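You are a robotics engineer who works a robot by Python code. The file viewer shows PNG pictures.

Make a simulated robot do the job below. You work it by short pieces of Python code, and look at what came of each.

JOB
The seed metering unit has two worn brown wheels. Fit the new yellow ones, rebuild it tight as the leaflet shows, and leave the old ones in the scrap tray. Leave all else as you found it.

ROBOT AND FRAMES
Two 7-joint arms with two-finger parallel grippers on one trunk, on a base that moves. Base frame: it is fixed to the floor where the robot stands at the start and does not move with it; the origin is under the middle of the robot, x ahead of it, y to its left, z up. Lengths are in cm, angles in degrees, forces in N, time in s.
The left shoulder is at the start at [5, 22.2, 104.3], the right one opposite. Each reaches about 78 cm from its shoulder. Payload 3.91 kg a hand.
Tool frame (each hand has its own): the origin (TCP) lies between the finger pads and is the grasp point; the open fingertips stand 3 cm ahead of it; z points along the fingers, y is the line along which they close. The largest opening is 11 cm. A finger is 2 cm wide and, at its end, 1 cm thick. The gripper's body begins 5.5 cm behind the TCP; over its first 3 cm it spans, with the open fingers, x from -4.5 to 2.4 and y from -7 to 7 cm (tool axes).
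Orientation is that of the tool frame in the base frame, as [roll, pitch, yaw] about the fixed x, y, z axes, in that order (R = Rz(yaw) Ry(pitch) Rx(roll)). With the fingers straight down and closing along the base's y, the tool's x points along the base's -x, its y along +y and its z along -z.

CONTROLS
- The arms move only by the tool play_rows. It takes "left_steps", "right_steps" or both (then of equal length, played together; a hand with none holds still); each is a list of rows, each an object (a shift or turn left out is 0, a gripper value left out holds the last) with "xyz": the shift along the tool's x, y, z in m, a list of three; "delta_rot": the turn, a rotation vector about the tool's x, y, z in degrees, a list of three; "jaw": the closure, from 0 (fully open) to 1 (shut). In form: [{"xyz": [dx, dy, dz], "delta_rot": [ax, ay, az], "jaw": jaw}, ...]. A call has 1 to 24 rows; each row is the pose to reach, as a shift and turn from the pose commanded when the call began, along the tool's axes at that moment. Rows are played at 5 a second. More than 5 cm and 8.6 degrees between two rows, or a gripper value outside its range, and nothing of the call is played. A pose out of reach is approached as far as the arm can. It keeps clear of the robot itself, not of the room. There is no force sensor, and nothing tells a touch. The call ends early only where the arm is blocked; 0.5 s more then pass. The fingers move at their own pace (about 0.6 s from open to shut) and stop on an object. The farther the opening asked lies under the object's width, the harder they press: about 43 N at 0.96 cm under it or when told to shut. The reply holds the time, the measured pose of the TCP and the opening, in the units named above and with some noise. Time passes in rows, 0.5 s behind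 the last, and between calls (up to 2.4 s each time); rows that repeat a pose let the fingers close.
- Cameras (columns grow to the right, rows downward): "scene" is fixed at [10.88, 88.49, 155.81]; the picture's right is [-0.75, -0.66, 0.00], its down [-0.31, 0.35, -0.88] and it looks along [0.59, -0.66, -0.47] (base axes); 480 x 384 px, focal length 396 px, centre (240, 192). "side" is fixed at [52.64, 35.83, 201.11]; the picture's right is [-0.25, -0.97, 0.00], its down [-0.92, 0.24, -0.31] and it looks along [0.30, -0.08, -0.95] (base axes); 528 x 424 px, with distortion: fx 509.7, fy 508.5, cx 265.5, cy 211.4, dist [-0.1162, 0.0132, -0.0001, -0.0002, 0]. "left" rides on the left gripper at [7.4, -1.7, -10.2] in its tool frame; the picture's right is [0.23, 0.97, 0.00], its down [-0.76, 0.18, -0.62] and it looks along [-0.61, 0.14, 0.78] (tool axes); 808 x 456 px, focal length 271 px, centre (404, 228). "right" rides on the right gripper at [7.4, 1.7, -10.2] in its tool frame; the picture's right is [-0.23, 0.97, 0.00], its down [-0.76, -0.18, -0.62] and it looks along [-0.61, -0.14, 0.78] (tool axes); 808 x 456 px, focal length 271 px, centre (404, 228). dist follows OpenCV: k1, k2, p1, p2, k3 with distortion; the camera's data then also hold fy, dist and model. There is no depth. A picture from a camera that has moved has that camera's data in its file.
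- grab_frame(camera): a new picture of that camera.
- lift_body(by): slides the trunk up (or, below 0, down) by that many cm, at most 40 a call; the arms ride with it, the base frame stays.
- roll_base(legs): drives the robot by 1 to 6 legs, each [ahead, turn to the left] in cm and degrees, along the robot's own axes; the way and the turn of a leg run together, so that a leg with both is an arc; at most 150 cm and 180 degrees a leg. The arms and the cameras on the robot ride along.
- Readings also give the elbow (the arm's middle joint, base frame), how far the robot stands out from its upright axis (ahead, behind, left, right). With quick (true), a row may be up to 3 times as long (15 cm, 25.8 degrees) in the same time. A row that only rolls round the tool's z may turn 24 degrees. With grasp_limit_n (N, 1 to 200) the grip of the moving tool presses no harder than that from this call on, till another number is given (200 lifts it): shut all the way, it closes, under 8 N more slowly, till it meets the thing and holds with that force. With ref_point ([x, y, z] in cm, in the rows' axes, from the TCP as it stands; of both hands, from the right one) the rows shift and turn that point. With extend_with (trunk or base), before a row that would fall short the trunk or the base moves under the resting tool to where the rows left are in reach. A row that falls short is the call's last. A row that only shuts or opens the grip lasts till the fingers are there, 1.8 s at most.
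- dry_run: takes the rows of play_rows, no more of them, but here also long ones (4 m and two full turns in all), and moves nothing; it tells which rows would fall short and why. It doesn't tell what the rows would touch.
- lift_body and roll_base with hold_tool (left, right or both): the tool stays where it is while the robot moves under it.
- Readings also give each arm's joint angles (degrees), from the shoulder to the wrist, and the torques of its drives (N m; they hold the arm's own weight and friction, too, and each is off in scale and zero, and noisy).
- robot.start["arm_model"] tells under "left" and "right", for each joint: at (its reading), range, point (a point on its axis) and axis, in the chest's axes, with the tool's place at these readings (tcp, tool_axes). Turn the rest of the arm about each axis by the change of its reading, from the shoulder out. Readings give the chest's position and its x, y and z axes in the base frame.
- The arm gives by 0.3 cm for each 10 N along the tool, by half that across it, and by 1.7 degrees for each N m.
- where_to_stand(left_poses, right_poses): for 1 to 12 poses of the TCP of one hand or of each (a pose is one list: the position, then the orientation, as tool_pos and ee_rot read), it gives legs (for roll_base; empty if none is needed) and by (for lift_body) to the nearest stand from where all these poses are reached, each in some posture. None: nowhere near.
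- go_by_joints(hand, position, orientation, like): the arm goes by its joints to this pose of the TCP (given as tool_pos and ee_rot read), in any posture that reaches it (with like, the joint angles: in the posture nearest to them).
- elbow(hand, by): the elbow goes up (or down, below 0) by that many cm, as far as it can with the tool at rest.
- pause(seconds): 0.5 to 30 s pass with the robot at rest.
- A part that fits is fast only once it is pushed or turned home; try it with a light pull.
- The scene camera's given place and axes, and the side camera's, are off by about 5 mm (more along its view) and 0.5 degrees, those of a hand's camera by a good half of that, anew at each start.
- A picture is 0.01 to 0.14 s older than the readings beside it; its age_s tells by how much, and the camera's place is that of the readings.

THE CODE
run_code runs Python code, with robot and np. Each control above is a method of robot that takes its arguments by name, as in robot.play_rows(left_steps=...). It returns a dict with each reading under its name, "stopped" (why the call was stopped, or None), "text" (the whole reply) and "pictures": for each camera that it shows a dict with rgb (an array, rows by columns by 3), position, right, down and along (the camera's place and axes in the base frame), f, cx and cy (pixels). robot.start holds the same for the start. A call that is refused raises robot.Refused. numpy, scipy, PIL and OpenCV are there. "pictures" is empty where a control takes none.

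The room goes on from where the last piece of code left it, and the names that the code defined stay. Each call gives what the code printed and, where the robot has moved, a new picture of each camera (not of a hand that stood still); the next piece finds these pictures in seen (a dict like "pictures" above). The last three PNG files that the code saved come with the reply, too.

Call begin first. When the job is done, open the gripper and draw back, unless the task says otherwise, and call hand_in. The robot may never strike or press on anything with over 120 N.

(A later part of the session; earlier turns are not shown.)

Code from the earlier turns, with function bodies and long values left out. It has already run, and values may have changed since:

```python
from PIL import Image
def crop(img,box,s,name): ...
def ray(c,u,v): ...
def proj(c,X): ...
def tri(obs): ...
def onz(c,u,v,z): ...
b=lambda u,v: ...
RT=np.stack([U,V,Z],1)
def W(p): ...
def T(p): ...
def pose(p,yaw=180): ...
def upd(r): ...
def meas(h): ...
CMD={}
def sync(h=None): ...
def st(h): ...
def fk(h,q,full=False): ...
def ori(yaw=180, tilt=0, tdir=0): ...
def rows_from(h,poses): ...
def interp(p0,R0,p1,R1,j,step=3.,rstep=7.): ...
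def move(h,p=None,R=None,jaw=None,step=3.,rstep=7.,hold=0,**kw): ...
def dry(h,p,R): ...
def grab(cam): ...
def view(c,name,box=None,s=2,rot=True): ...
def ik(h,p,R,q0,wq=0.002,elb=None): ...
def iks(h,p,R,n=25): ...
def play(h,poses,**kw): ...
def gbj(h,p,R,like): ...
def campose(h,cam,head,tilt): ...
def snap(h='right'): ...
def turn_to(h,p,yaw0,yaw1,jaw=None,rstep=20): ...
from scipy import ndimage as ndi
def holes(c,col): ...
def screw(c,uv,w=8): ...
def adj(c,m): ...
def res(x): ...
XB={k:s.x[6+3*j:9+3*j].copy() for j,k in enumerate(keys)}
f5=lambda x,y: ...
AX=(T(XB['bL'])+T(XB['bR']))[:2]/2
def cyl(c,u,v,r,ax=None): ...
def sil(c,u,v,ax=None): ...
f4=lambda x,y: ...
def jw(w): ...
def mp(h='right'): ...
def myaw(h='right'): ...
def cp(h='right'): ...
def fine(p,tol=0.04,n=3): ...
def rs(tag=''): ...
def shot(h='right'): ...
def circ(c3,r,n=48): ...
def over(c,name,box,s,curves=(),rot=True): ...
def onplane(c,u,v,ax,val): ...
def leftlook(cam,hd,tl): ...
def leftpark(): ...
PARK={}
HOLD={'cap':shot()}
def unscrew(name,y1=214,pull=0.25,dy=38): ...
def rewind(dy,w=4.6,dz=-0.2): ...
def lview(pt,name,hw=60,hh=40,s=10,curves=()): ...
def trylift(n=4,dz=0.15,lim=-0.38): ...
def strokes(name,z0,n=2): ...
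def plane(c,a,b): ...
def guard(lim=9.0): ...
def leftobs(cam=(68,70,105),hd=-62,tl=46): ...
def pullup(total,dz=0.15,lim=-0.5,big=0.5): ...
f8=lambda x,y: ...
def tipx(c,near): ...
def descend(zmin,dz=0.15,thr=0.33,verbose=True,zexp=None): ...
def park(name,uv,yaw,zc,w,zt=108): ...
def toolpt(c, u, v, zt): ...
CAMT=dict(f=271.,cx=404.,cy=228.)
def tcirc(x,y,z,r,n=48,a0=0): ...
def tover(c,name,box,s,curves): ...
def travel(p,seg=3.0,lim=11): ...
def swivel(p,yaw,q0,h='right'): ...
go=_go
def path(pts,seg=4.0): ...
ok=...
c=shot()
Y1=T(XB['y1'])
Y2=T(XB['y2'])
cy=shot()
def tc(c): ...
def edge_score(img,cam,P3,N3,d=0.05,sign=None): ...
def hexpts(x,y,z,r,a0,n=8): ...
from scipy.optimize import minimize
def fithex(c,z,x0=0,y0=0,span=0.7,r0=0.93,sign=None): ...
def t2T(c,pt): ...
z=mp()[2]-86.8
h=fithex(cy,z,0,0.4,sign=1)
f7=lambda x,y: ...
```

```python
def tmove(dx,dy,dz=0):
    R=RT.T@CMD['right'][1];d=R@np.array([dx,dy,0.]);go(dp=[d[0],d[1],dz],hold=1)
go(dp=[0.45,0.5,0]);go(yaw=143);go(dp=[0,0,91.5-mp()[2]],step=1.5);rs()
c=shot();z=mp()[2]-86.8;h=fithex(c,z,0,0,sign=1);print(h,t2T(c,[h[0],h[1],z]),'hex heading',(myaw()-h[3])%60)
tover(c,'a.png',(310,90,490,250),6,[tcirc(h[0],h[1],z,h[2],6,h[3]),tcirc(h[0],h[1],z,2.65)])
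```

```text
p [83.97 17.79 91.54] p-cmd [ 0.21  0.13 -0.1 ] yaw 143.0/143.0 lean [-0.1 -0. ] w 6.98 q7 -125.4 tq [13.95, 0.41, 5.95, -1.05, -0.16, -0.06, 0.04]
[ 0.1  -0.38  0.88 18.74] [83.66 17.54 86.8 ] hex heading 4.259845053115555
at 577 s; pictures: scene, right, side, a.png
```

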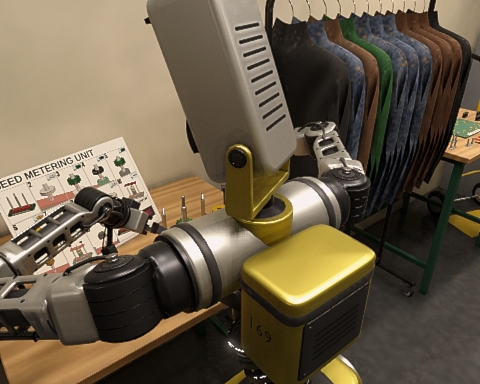

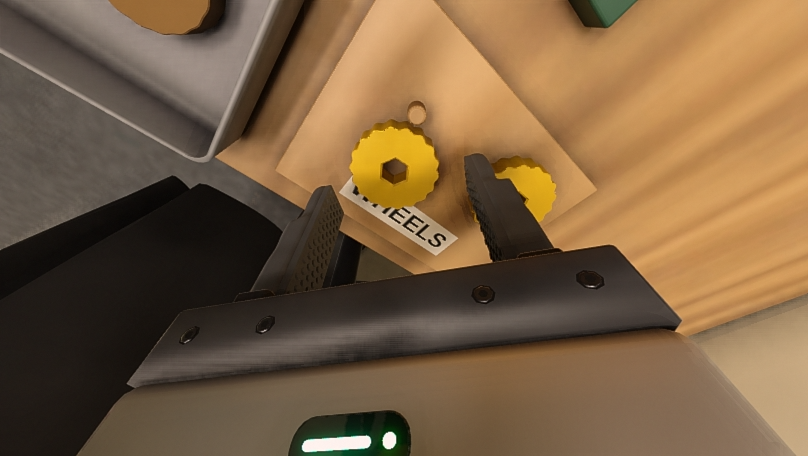

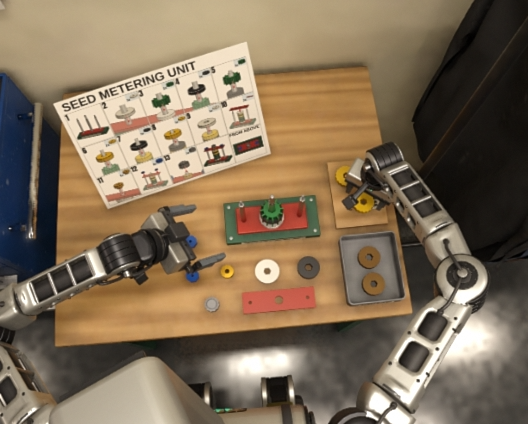

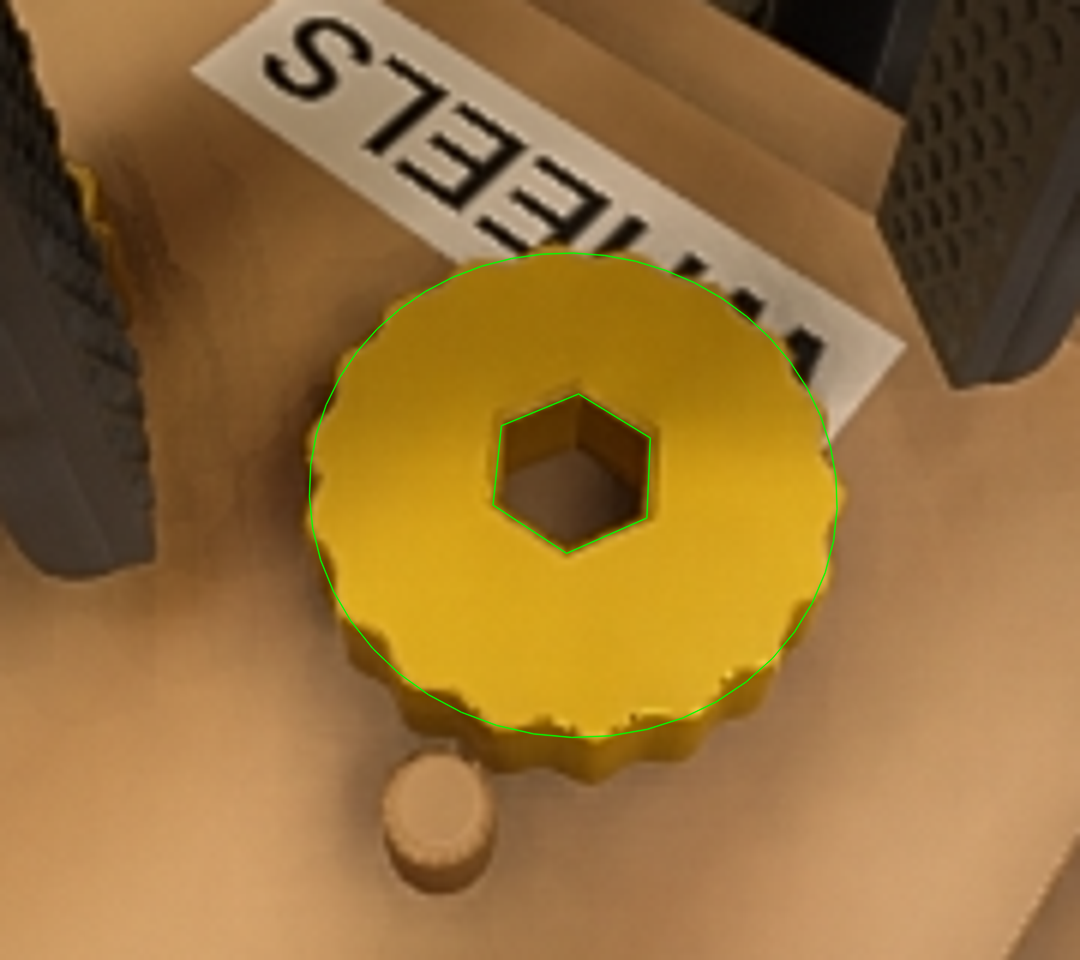

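```python
g7=lambda x,y:(490-x/7,270-y/7)
print('finger corners',toolpt(None,*g7(1057,395),3.0),toolpt(None,*g7(1150,586),3.0),toolpt(None,*g7(137,797),3.0))
tmove(0.05,-0.25);go(yaw=144);go(dp=[0,0,89.2-mp()[2]],step=1);rs()
ok=descend(87.9);rs();zc=mp()[2]
go(dp=[0,0,0.65],hold=1);rs();c=shot()
z=2.2;h=fithex(c,z,0,0,sign=1);print(h)
tover(c,'a.png',(310,110,490,270),6,[tcirc(h[0],h[1],z,h[2],6,h[3]),tcirc(h[0],h[1],z,2.65)])
```

```text
finger corners [-0.96 -4.04  3.  ] [ 0.95 -4.06  3.  ] [0.85 3.92 3.  ]
 p [83.67 17.57 89.3 ] p-cmd [0.1  0.09 0.1 ] yaw 144.0/144.0 lean [-0.1  0.1] w 6.98 q7 -126.7 tq [13.68, -0.06, 5.41, -1.25, -0.06, -0.02, -0.1]
contact at [83.58 17.65 88.98] [89.3  89.07 88.98 88.98 88.98 88.98]
 p [83.58 17.65 88.98] p-cmd [0.   0.17 0.23] yaw 144.0/144.0 lean [-0.   0.1] w 6.98 q7 -126.8 tq [12.97, 2.15, 4.34, -1.14, -0.53, 0.12, -0.07]
 p [83.53 17.49 89.46] p-cmd [-0.05  0.01  0.06] yaw 144.0/144.0 lean [-0.1  0.1] w 6.98 q7 -126.5 tq [13.91, -0.25, 5.71, -1.49, 0.0, 0.22, -0.08]
[ 0.13 -0.01  0.87 22.48]
at 583 s; pictures: scene, right, side, a.png
```

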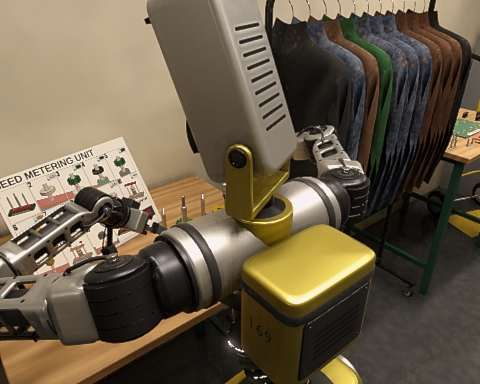

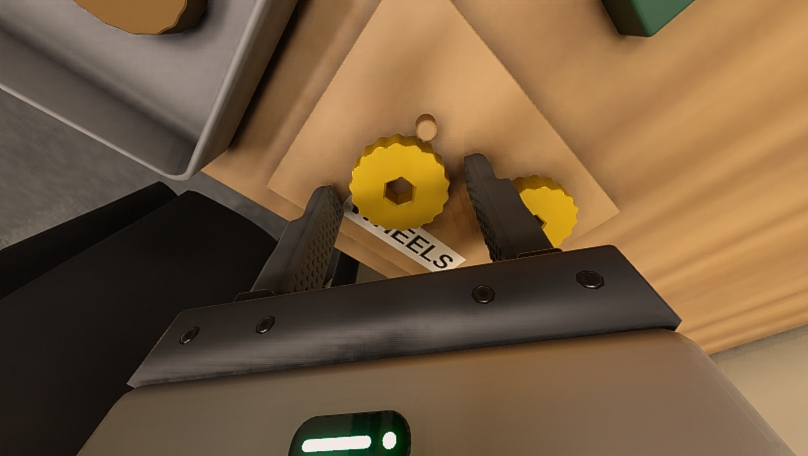

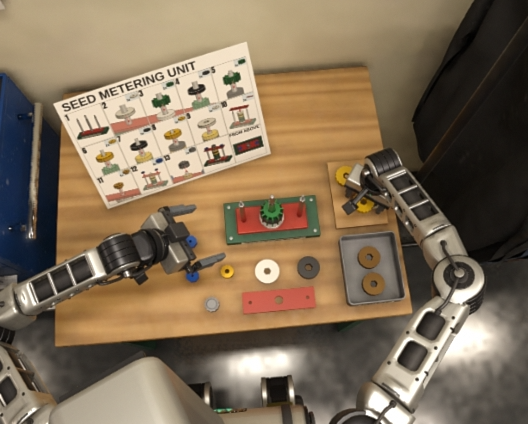

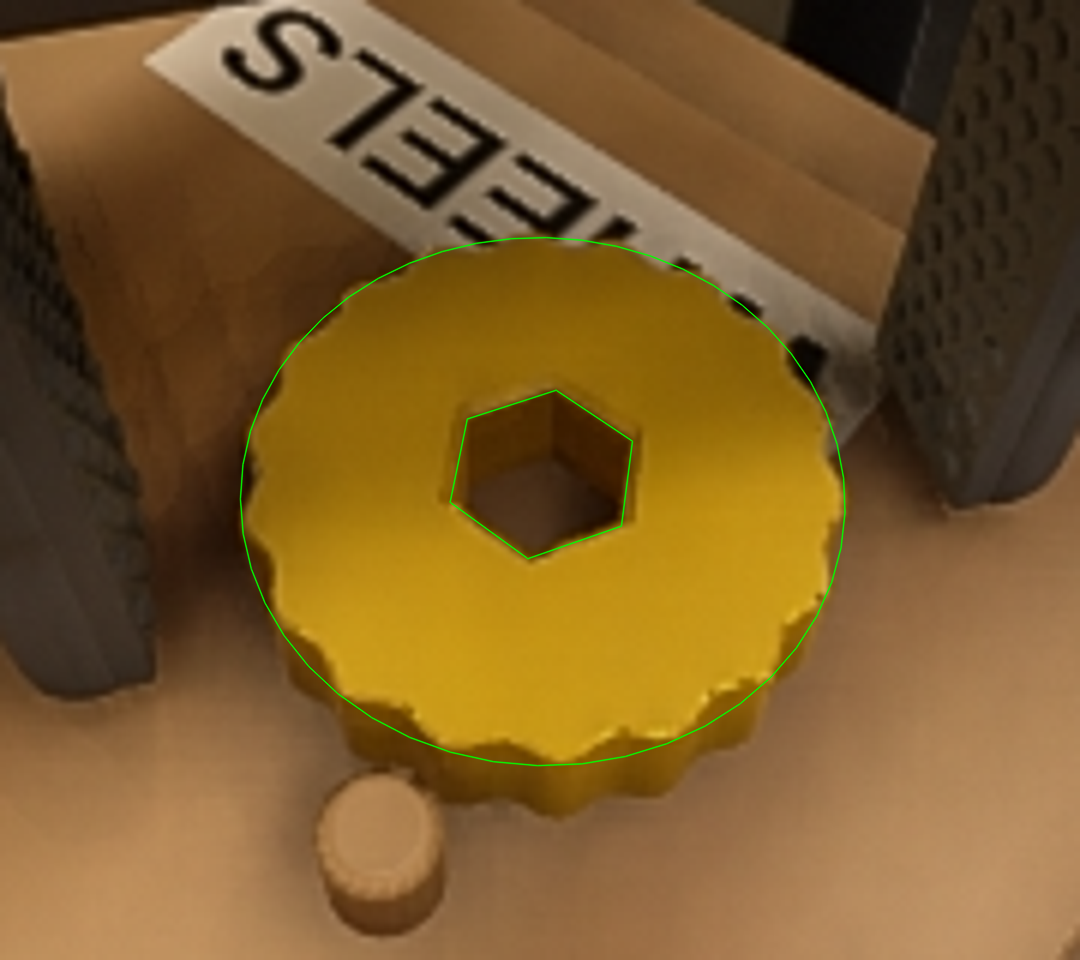

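```python
go(w=0,grasp_limit_n=25);rs('grip');cA=shot()
go(dp=[0,0,2.5],step=0.8);rs()
path([[83.5,18,100],[83,22,108]]);go(yaw=100);path([[AX[0],AX[1]-0.15,108]]);rs()
c=shot();z=2.2;h=fithex(c,z,0,0,span=0.3);print(h)
Image.fromarray(np.hstack([tover(k,None,(335,120,465,260),7,[tcirc(h[0],h[1],z,h[2],6,h[3]),tcirc(h[0],h[1],z,2.65)]) for k in (cA,c)])).save('a.png')
l=lview([81.5,39.8,101],'b.png',hw=65,hh=60,s=7)
```

```text
grip p [83.53 17.49 89.47] p-cmd [-0.05  0.01  0.07] yaw 144.0/144.0 lean [-0.1  0.1] w 5.03 q7 -126.6 tq [13.85, -0.11, 5.88, -1.06, -0.11, 0.06, -0.05]
 p [83.6  17.48 91.97] p-cmd [ 0.02 -0.    0.07] yaw 143.9/144.0 lean [-0.1 -0. ] w 5.03 q7 -126.0 tq [13.37, -0.53, 6.24, -1.14, -0.01, 0.09, -0.04]
min rack gap 14.6 elbow [ 56.13  11.37 126.02]
min rack gap 16.9 elbow [ 60.98  19.38 128.28]
 p [ 81.56  39.78 108.07] p-cmd [0.07 0.13 0.07] yaw 100.1/100.0 lean [-0.2  0.1] w 5.03 q7 -52.2 tq [14.12, 0.15, 6.15, -1.51, -0.02, -0.03, -0.05]
[ 0.05 -0.08  0.96 20.18]
at 595 s; pictures: scene, right, side, a.png, b.png
```

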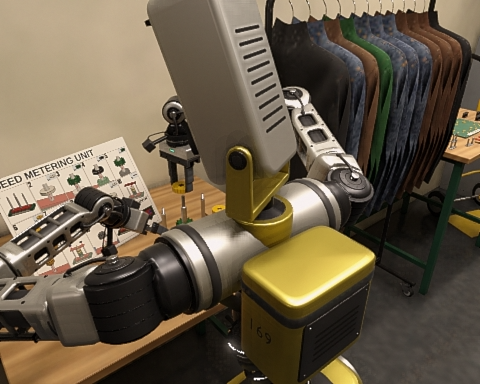

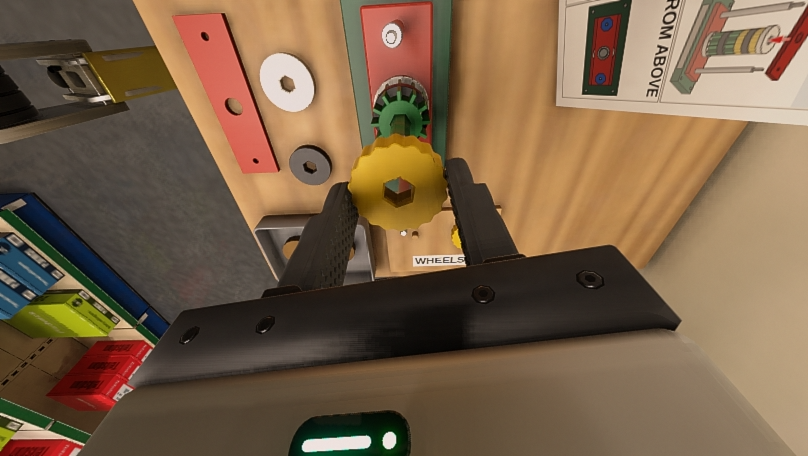

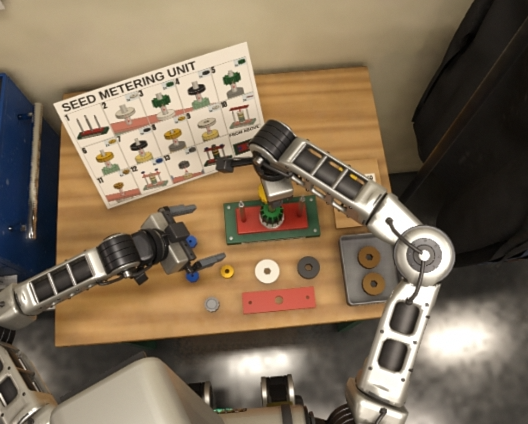

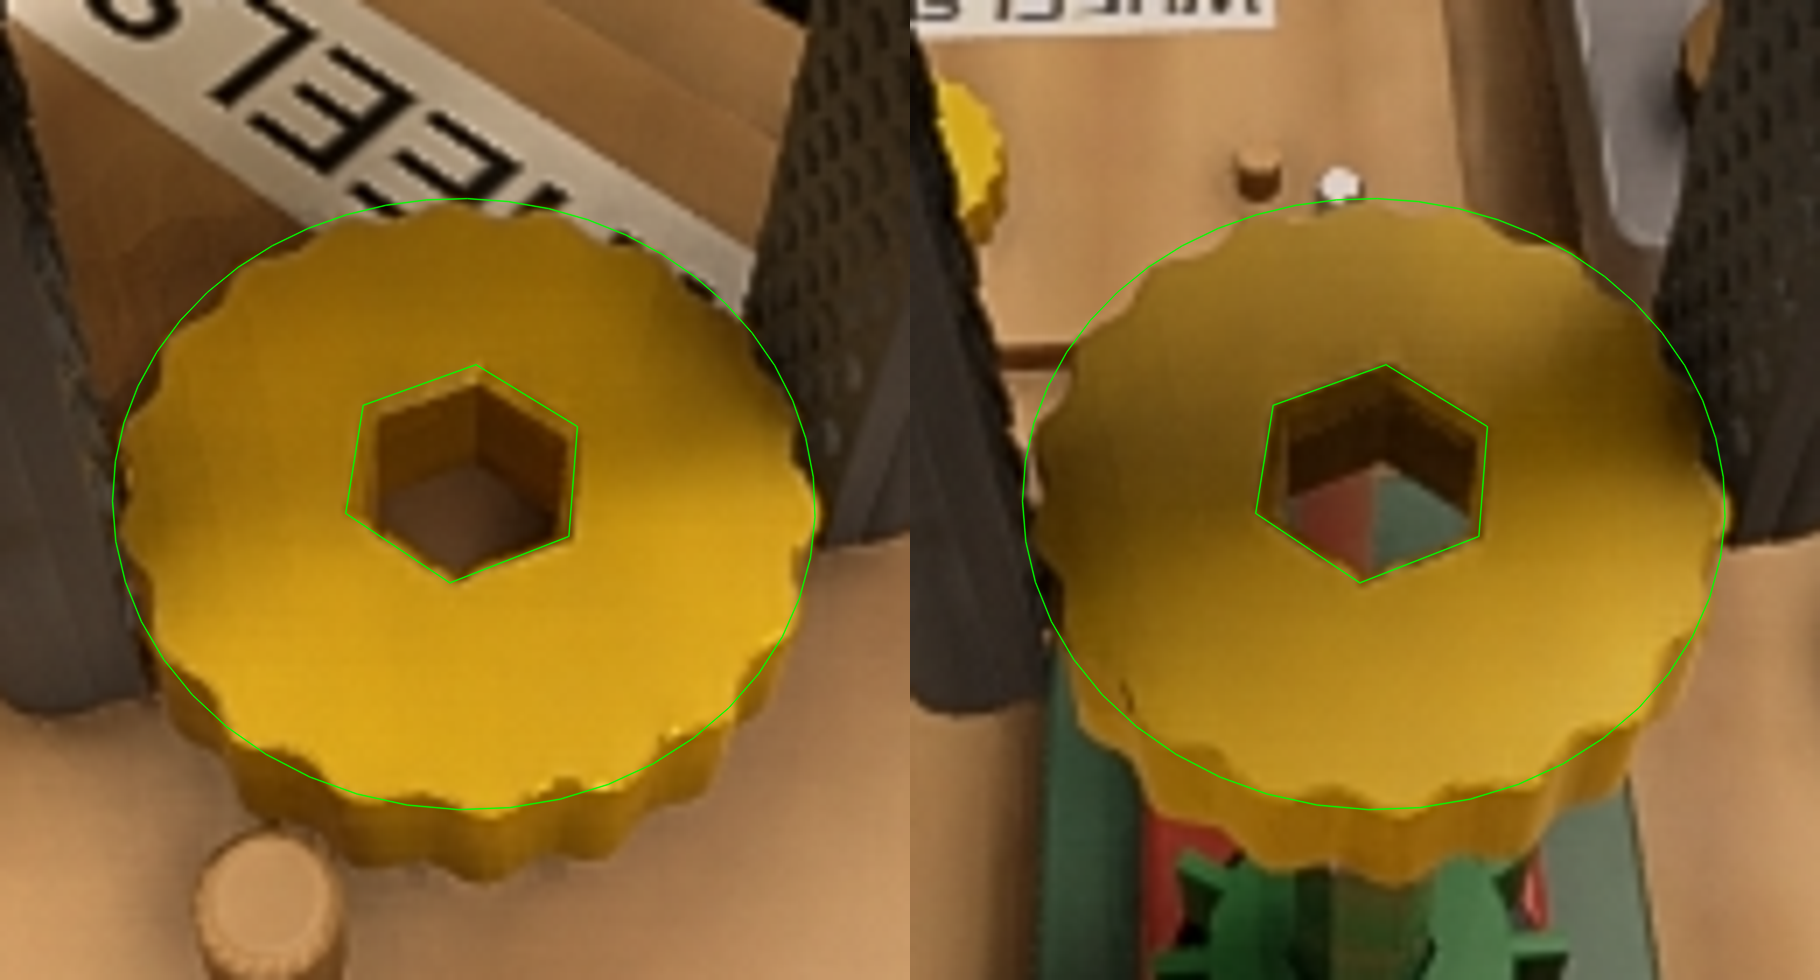

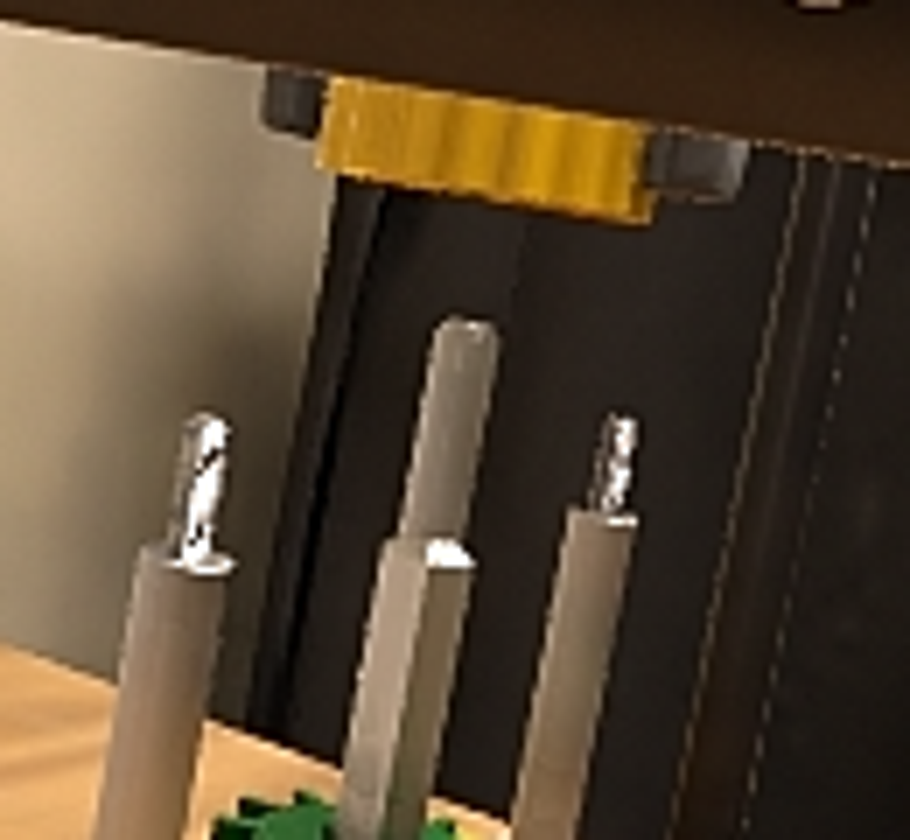

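```python
def cyaw(c):
    R=RT.T@c['tR'];return np.degrees(np.arctan2(R[1,0],R[0,0]))
for k,k0,z in [('white2','white0',2.1),('black2','black0',2.1),('br2_2','br2_0',2.15)]:
    hh=fithex(HOLD[k],z,0,0,span=0.3);print(k,hh,'heading',(cyaw(HOLD[k0])-hh[3]+30)%60-30,'axis',t2T(HOLD[k0],[hh[0],hh[1],z]),'at top',t2T(HOLD[k],[hh[0],hh[1],z]))
HW=h.copy()
go(yaw=79.3)
def center_on(ax,h,z,tol=0.06,n=2):
    for i in range(n):
        p,R=meas('right');cpos=T(p+R@np.array([h[0],h[1],z]));e=np.array(ax)-cpos[:2]
        if np.abs(e).max()<tol: break
        go(dp=[e[0]*.9,e[1]*.9,0],hold=1)
    p,R=meas('right');print('part centre',T(p+R@np.array([h[0],h[1],z])))
go(dp=[0,0,106.5-mp()[2]]);center_on([81.5,39.72],HW,3.0);rs()
l=lview([81.5,39.8,101],'b.png',hw=65,hh=60,s=7);c=shot();tover(c,'a.png',(335,100,465,260),7,[])
```

```text
white2 [-0.05 -0.11  0.97 29.1 ] heading 0.9980582292683664 axis [81.5  39.57 98.85] at top [ 81.4   39.51 104.43]
black2 [ 0.06 -0.09  0.95 32.38] heading -2.2841488072925813 axis [81.5  39.68 96.65] at top [ 81.52  39.67 105.37]
br2_2 [-0.15 -0.11  0.95 30.79] heading -0.7913129300657431 axis [81.42 39.6  95.41] at top [ 81.53  39.47 104.88]
part centre [ 81.46  39.65 103.39]
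 p [ 81.52  39.6  106.39] p-cmd [-0.08  0.08 -0.14] yaw 79.4/79.3 lean [-0.  -0.2] w 5.03 q7 -31.1 tq [14.33, -0.66, 6.71, -2.29, -0.07, 0.03, -0.11]
at 598 s; pictures: scene, right, side, b.png, a.png
```

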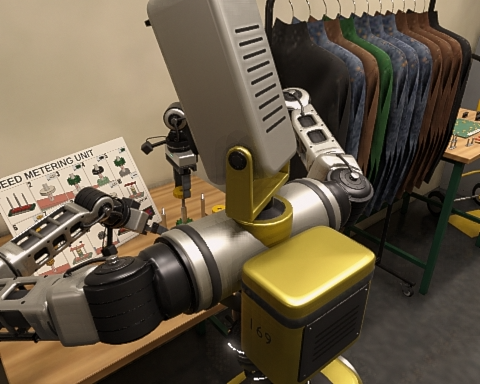

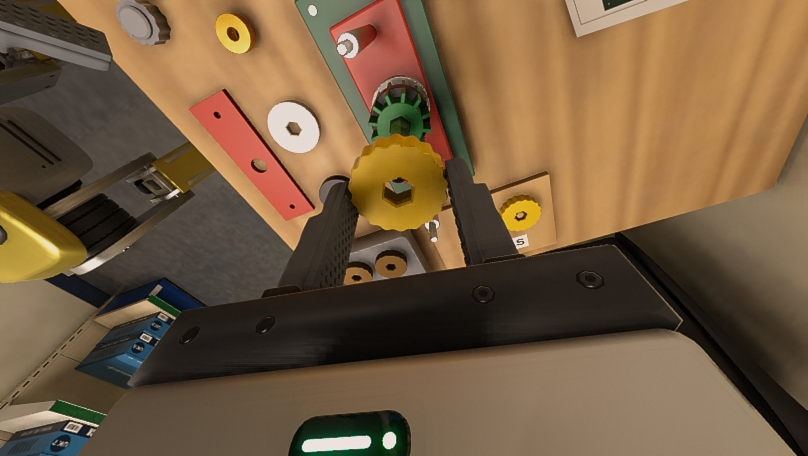

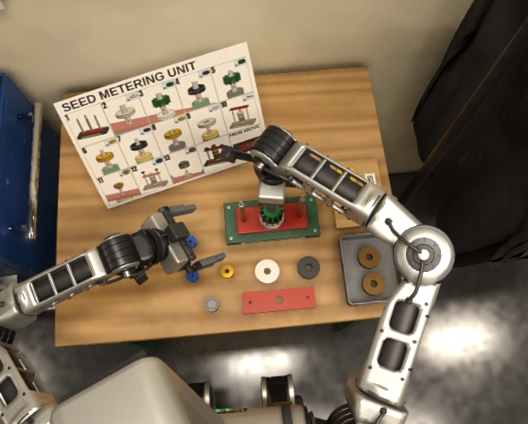

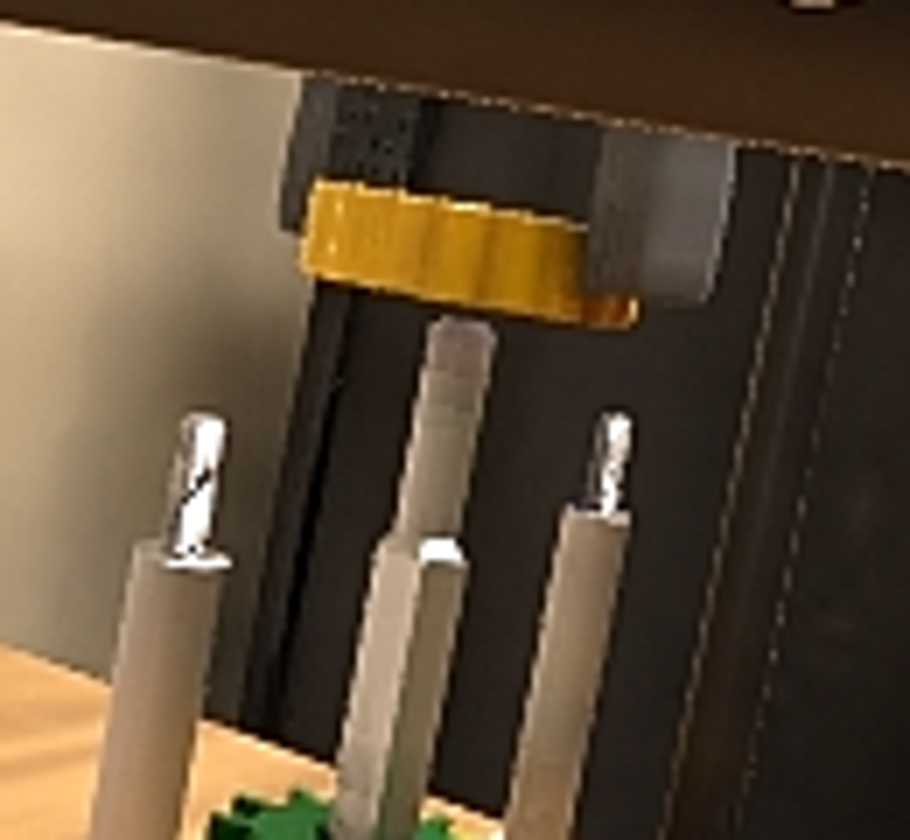

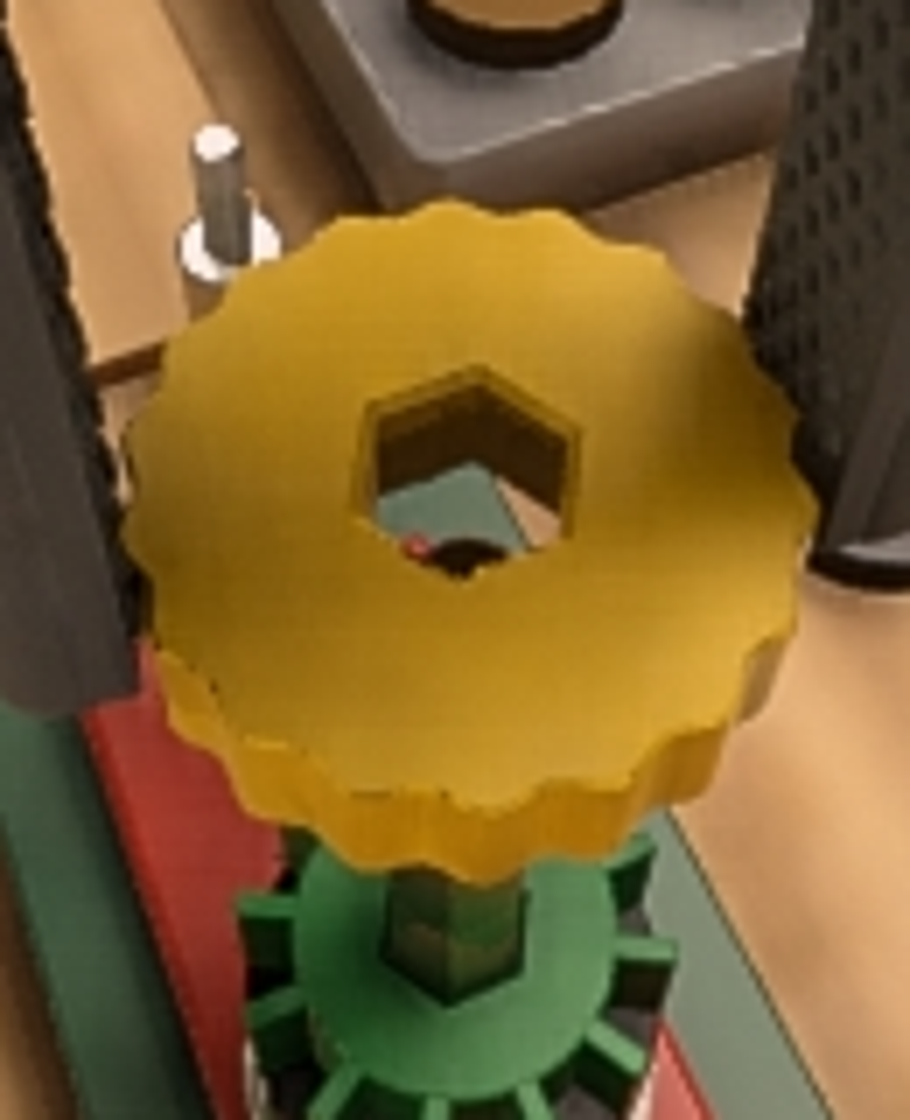

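```python
def slide(ztarget,dz=0.25,lim=0.45):
    log=[];e0=(mp()-cp())[2];zs=[mp()[2]];acc=0
    while mp()[2]>ztarget+0.03:
        d=min(dz,max(mp()[2]-ztarget,0.1));go(dp=[0,0,-d]);zs.append(mp()[2]);log.append(d)
        k=0;lag=0
        for k in range(1,len(zs)):
            lag=max(lag,sum(log[-k:])-(zs[-1-k]-zs[-1]))
        if lag>lim: print('blocked at',mp(),'lag',round(lag,2),np.array(zs));return False,lag
    print('down',mp(),np.array(zs));return True,0
ok,lag=slide(102.9,dz=0.4);rs();c=shot()
if ok: ok,lag=slide(100.6,dz=0.2)
rs();c2=shot()
Image.fromarray(np.hstack([tover(k,None,(335,120,465,270),6,[]) for k in (c,c2)])).save('a.png')
l=lview([81.5,39.8,99],'b.png',hw=65,hh=60,s=7)
```

```text
down [ 81.67  39.37 102.92] [106.39 106.03 105.76 105.32 105.02 104.48 104.15 103.82 103.46 102.94 102.92]
 p [ 81.67  39.37 102.92] p-cmd [ 0.06 -0.15  0.09] yaw 79.4/79.3 lean [-0.1 -0.2] w 5.03 q7 -30.4 tq [14.44, -0.13, 6.1, -1.14, -0.12, -0.06, -0.01]
down [ 81.48  39.47 100.58] [102.92 102.69 102.57 102.33 102.38 101.82 101.72 101.5  101.34 101.13 100.94 100.73 100.58]
 p [ 81.48  39.47 100.58] p-cmd [-0.12 -0.05  0.08] yaw 79.5/79.3 lean [-0.1  0. ] w 5.03 q7 -29.9 tq [14.65, 0.42, 5.92, -2.39, -0.77, -0.13, -0.03]
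at 610 s; pictures: scene, right, side, a.png, b.png
```

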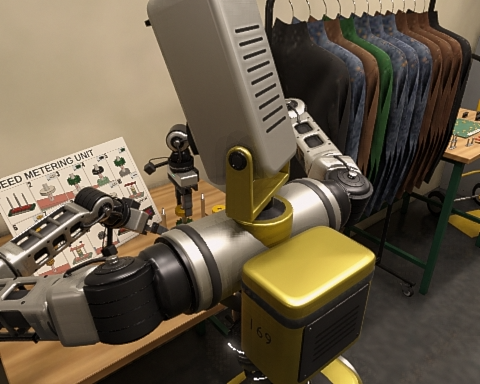

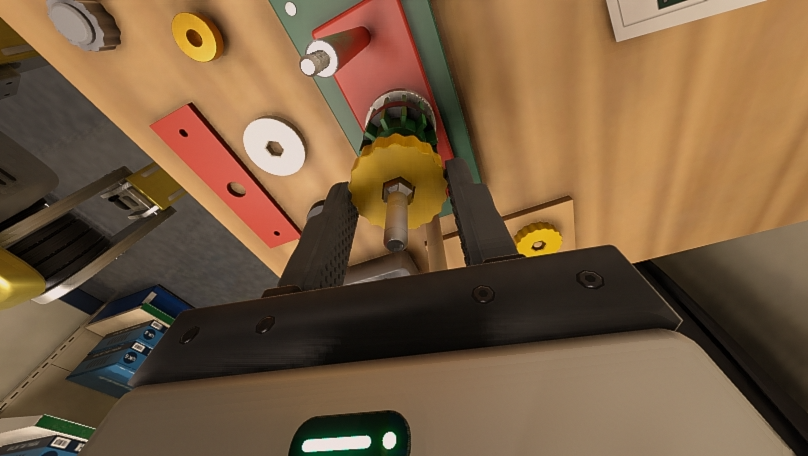

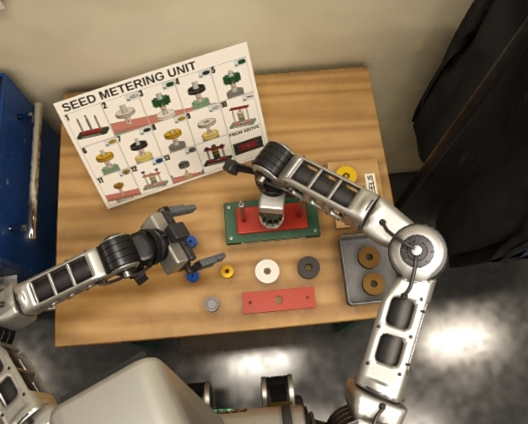

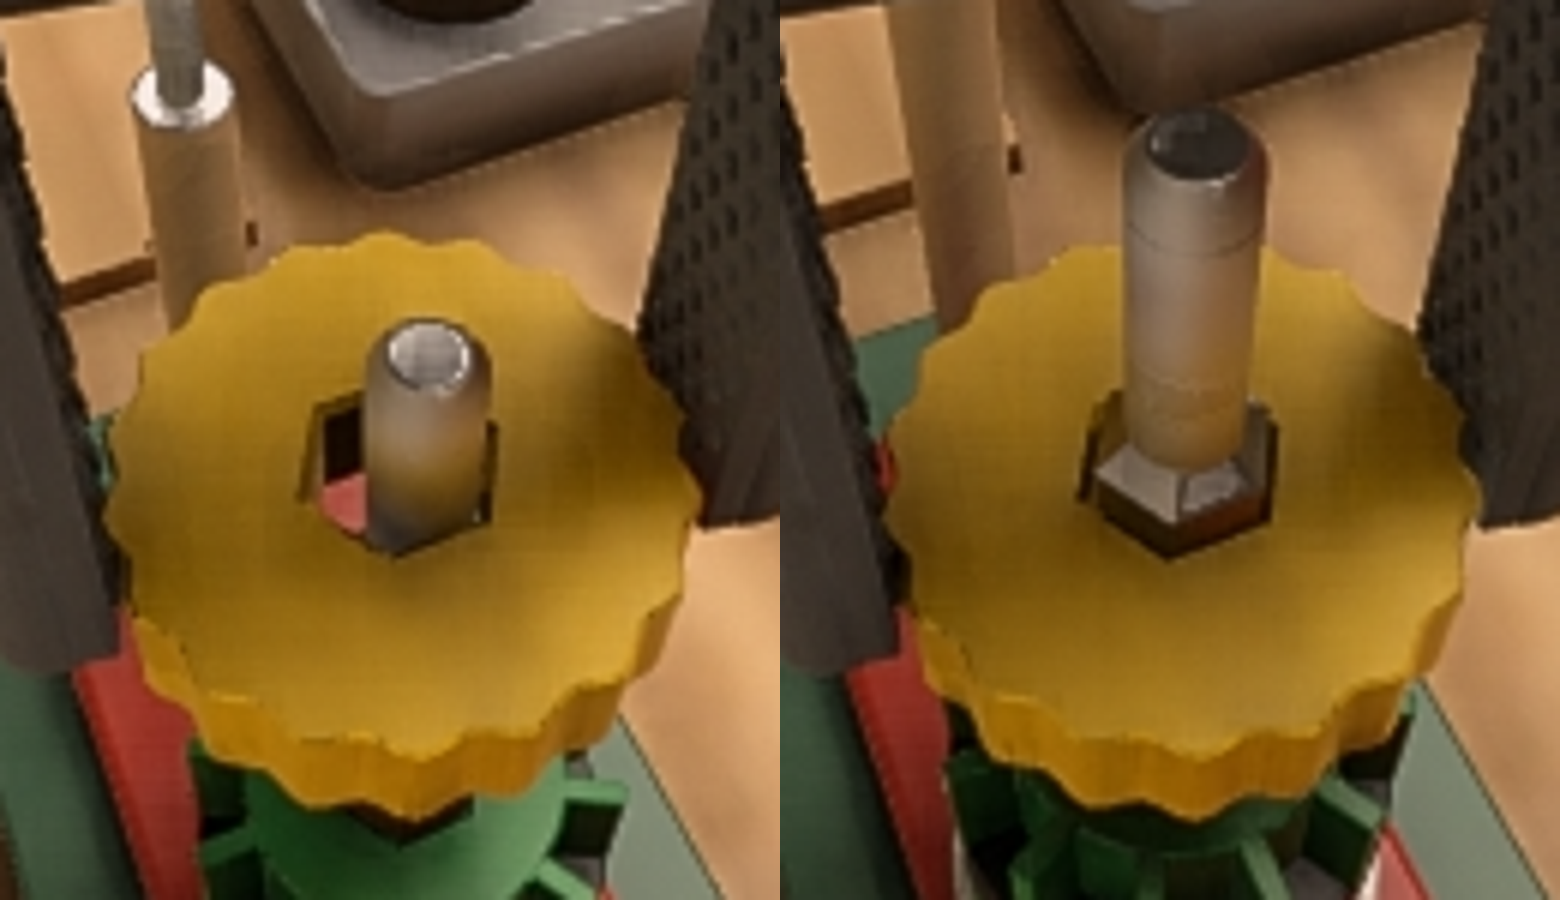

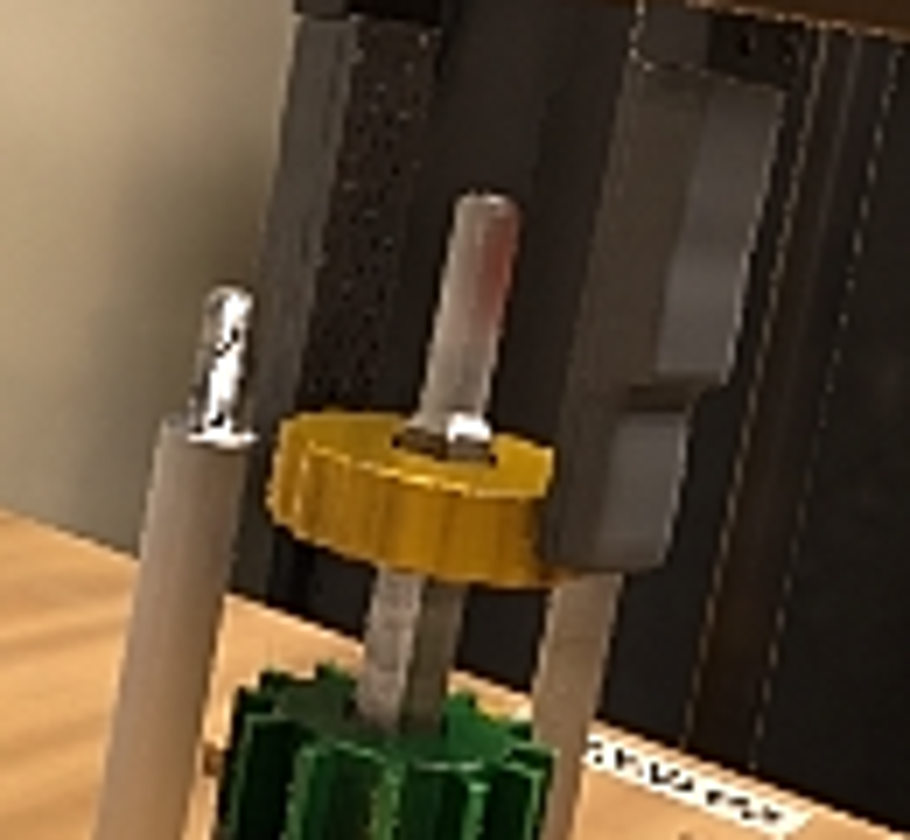

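```python
go(dp=[-0.1,0.07,0]);ok,lag=slide(98.1,dz=0.35);rs()
if ok: ok,lag=slide(97.3,dz=0.15,lim=0.33)
rs();lA=lview([81.5,39.8,98],'c.png',hw=65,hh=65,s=7)
if lag>0.15: go(dp=[0,0,lag-0.15])
go(w=7.0,hold=2);go(dp=[0,0,4],step=1.0);go(dp=[0,0,108-mp()[2]],step=2)
l=lview([81.5,39.8,96],'b.png',hw=60,hh=65,s=8)
```

```text
down [81.51 39.48 98.12] [100.58 100.19  99.77  99.49  98.97  98.74  98.36  98.12]
 p [81.51 39.48 98.12] p-cmd [ 0.01 -0.12 -0.02] yaw 79.4/79.3 lean [-0.  -0.1] w 5.03 q7 -29.4 tq [14.29, -0.58, 6.54, -1.29, -0.17, -0.03, 0.0]
blocked at [81.44 39.6  97.67] lag 0.46 [98.12 98.05 97.81 97.78 97.68 97.68 97.67]
 p [81.44 39.6  97.67] p-cmd [-0.06  0.    0.43] yaw 79.5/79.3 lean [ 0.1 -0. ] w 5.03 q7 -29.5 tq [11.68, -0.33, 5.13, -1.32, -0.33, -0.27, -0.01]
at 620 s; pictures: scene, right, side, c.png, b.png
```

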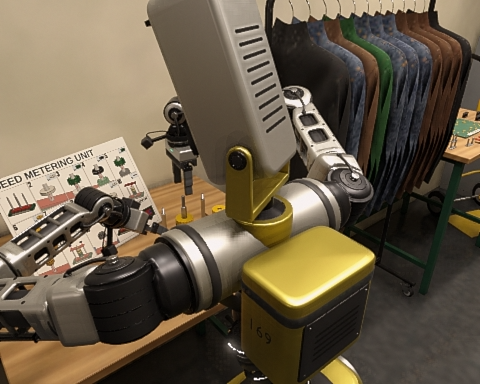

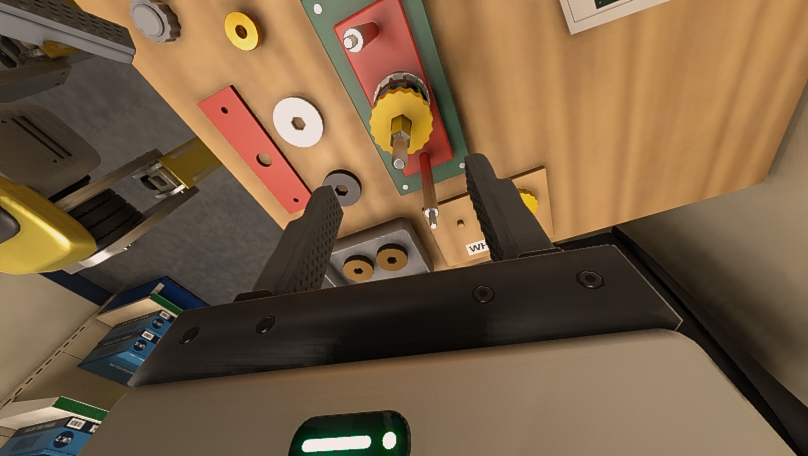

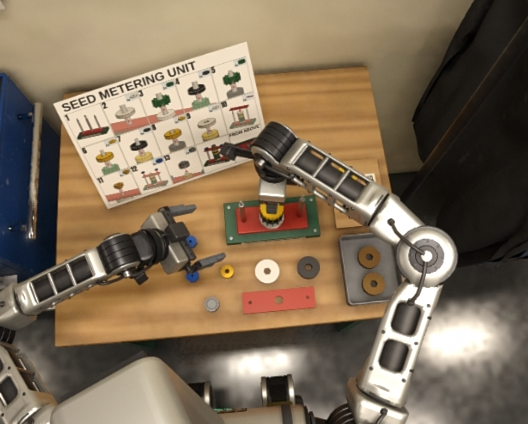

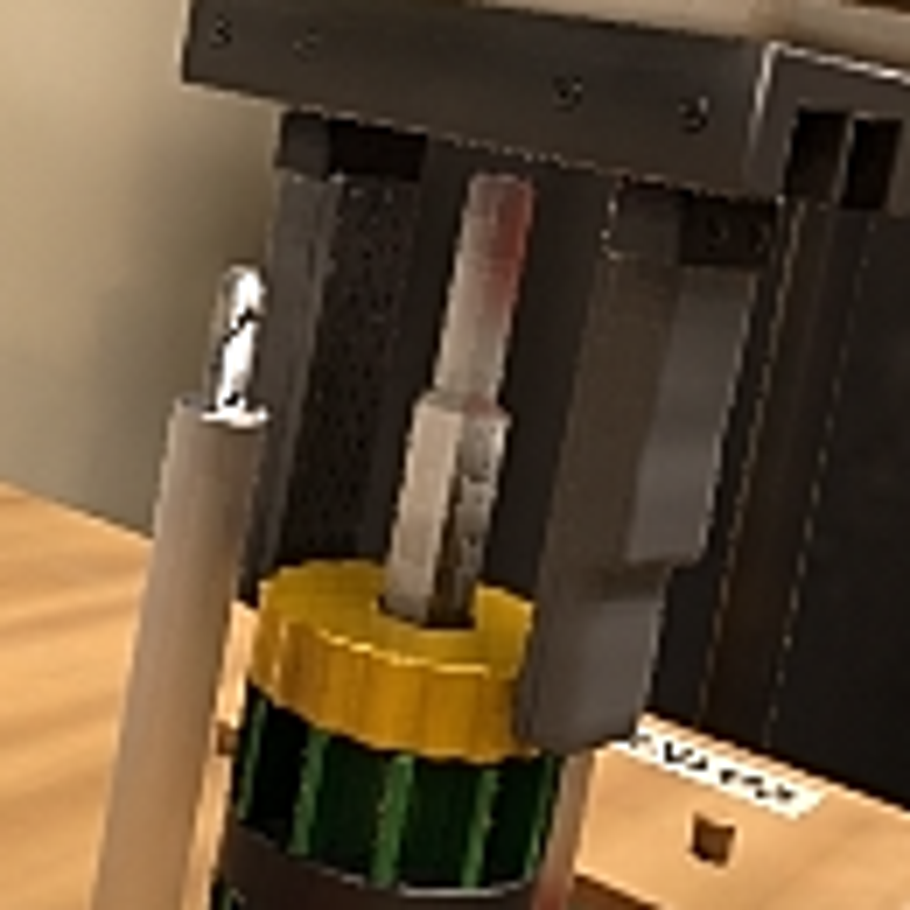

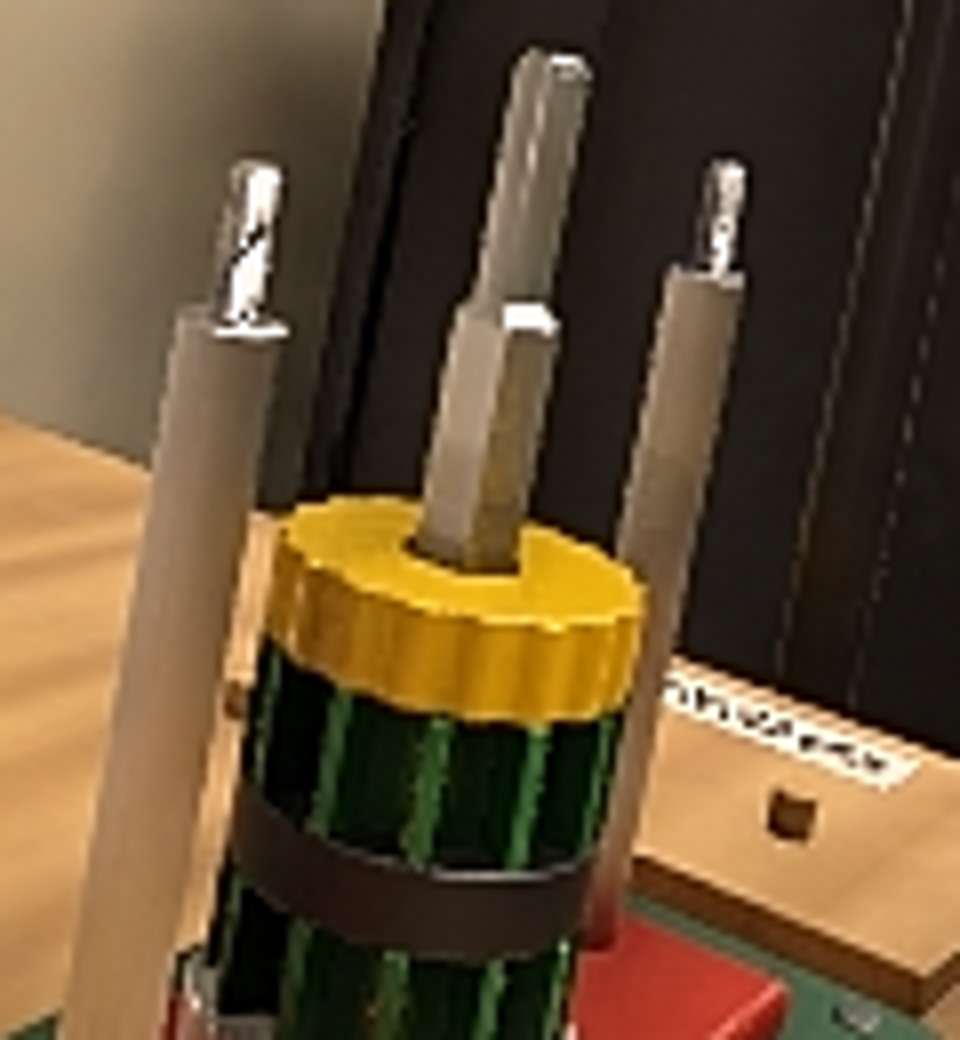

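```python
def approach(name,w,ztop,dz=0.0):
    p,y=PARK[name];go([*cp()[:2],108],w=w);go(yaw=y,rstep=22);go([p[0],p[1],108]);go([p[0],p[1],p[2]+2.5]);go(dp=np.array([p[0],p[1],p[2]+1.6])-mp(),hold=1)
    return shot()
c=approach('black',6.8,2.1);z=mp()[2]-PARK['black'][0][2]+2.1;h=fithex(c,z,0,0,span=0.5);print(h,z);rs()
tover(c,'c.png',(335,100,465,250),6,[tcirc(h[0],h[1],z,h[2],6,h[3]),tcirc(h[0],h[1],z,2.62)])
assert abs(h[0])<0.45 and abs(h[1])<0.45
tmove(h[0],h[1]+0.1);go(dp=[0,0,PARK['black'][0][2]-mp()[2]],step=0.8);rs()
go(w=0,grasp_limit_n=25);rs('grip');go(dp=[0,0,2.5],step=0.8)
go([*cp()[:2],108]);go([81.5,39.6,108]);go(yaw=90)
c=shot();HW=fithex(c,2.1,0,0,span=0.3);print(HW)
tover(c,'a.png',(335,120,465,260),7,[tcirc(HW[0],HW[1],2.1,HW[2],6,HW[3]),tcirc(HW[0],HW[1],2.1,2.62)])
l=lview([81.5,39.8,101],'b.png',hw=65,hh=60,s=7)
```

```text
[ 0.33 -0.09  0.88 33.74] 3.6300000000000012
 p [69.72 32.43 89.74] p-cmd [0.19 0.13 0.14] yaw 179.8/180.0 lean [0.1 0.1] w 6.82 q7 -117.5 tq [10.69, -0.45, 6.33, 0.28, -0.12, 0.0, -0.01]
 p [69.23 32.34 88.13] p-cmd [0.03 0.03 0.08] yaw 179.8/180.0 lean [0.1 0.1] w 6.82 q7 -116.8 tq [10.57, -0.46, 5.74, 0.67, -0.1, 0.04, -0.02]
grip p [69.23 32.34 88.11] p-cmd [0.03 0.03 0.06] yaw 179.8/180.0 lean [ 0.1 -0. ] w 5.09 q7 -116.8 tq [11.07, 0.01, 6.37, 0.56, -0.07, 0.1, -0.03]
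[-0.27 -0.11  0.97 32.6 ]
at 635 s; pictures: scene, right, side, c.png, a.png, b.png
```

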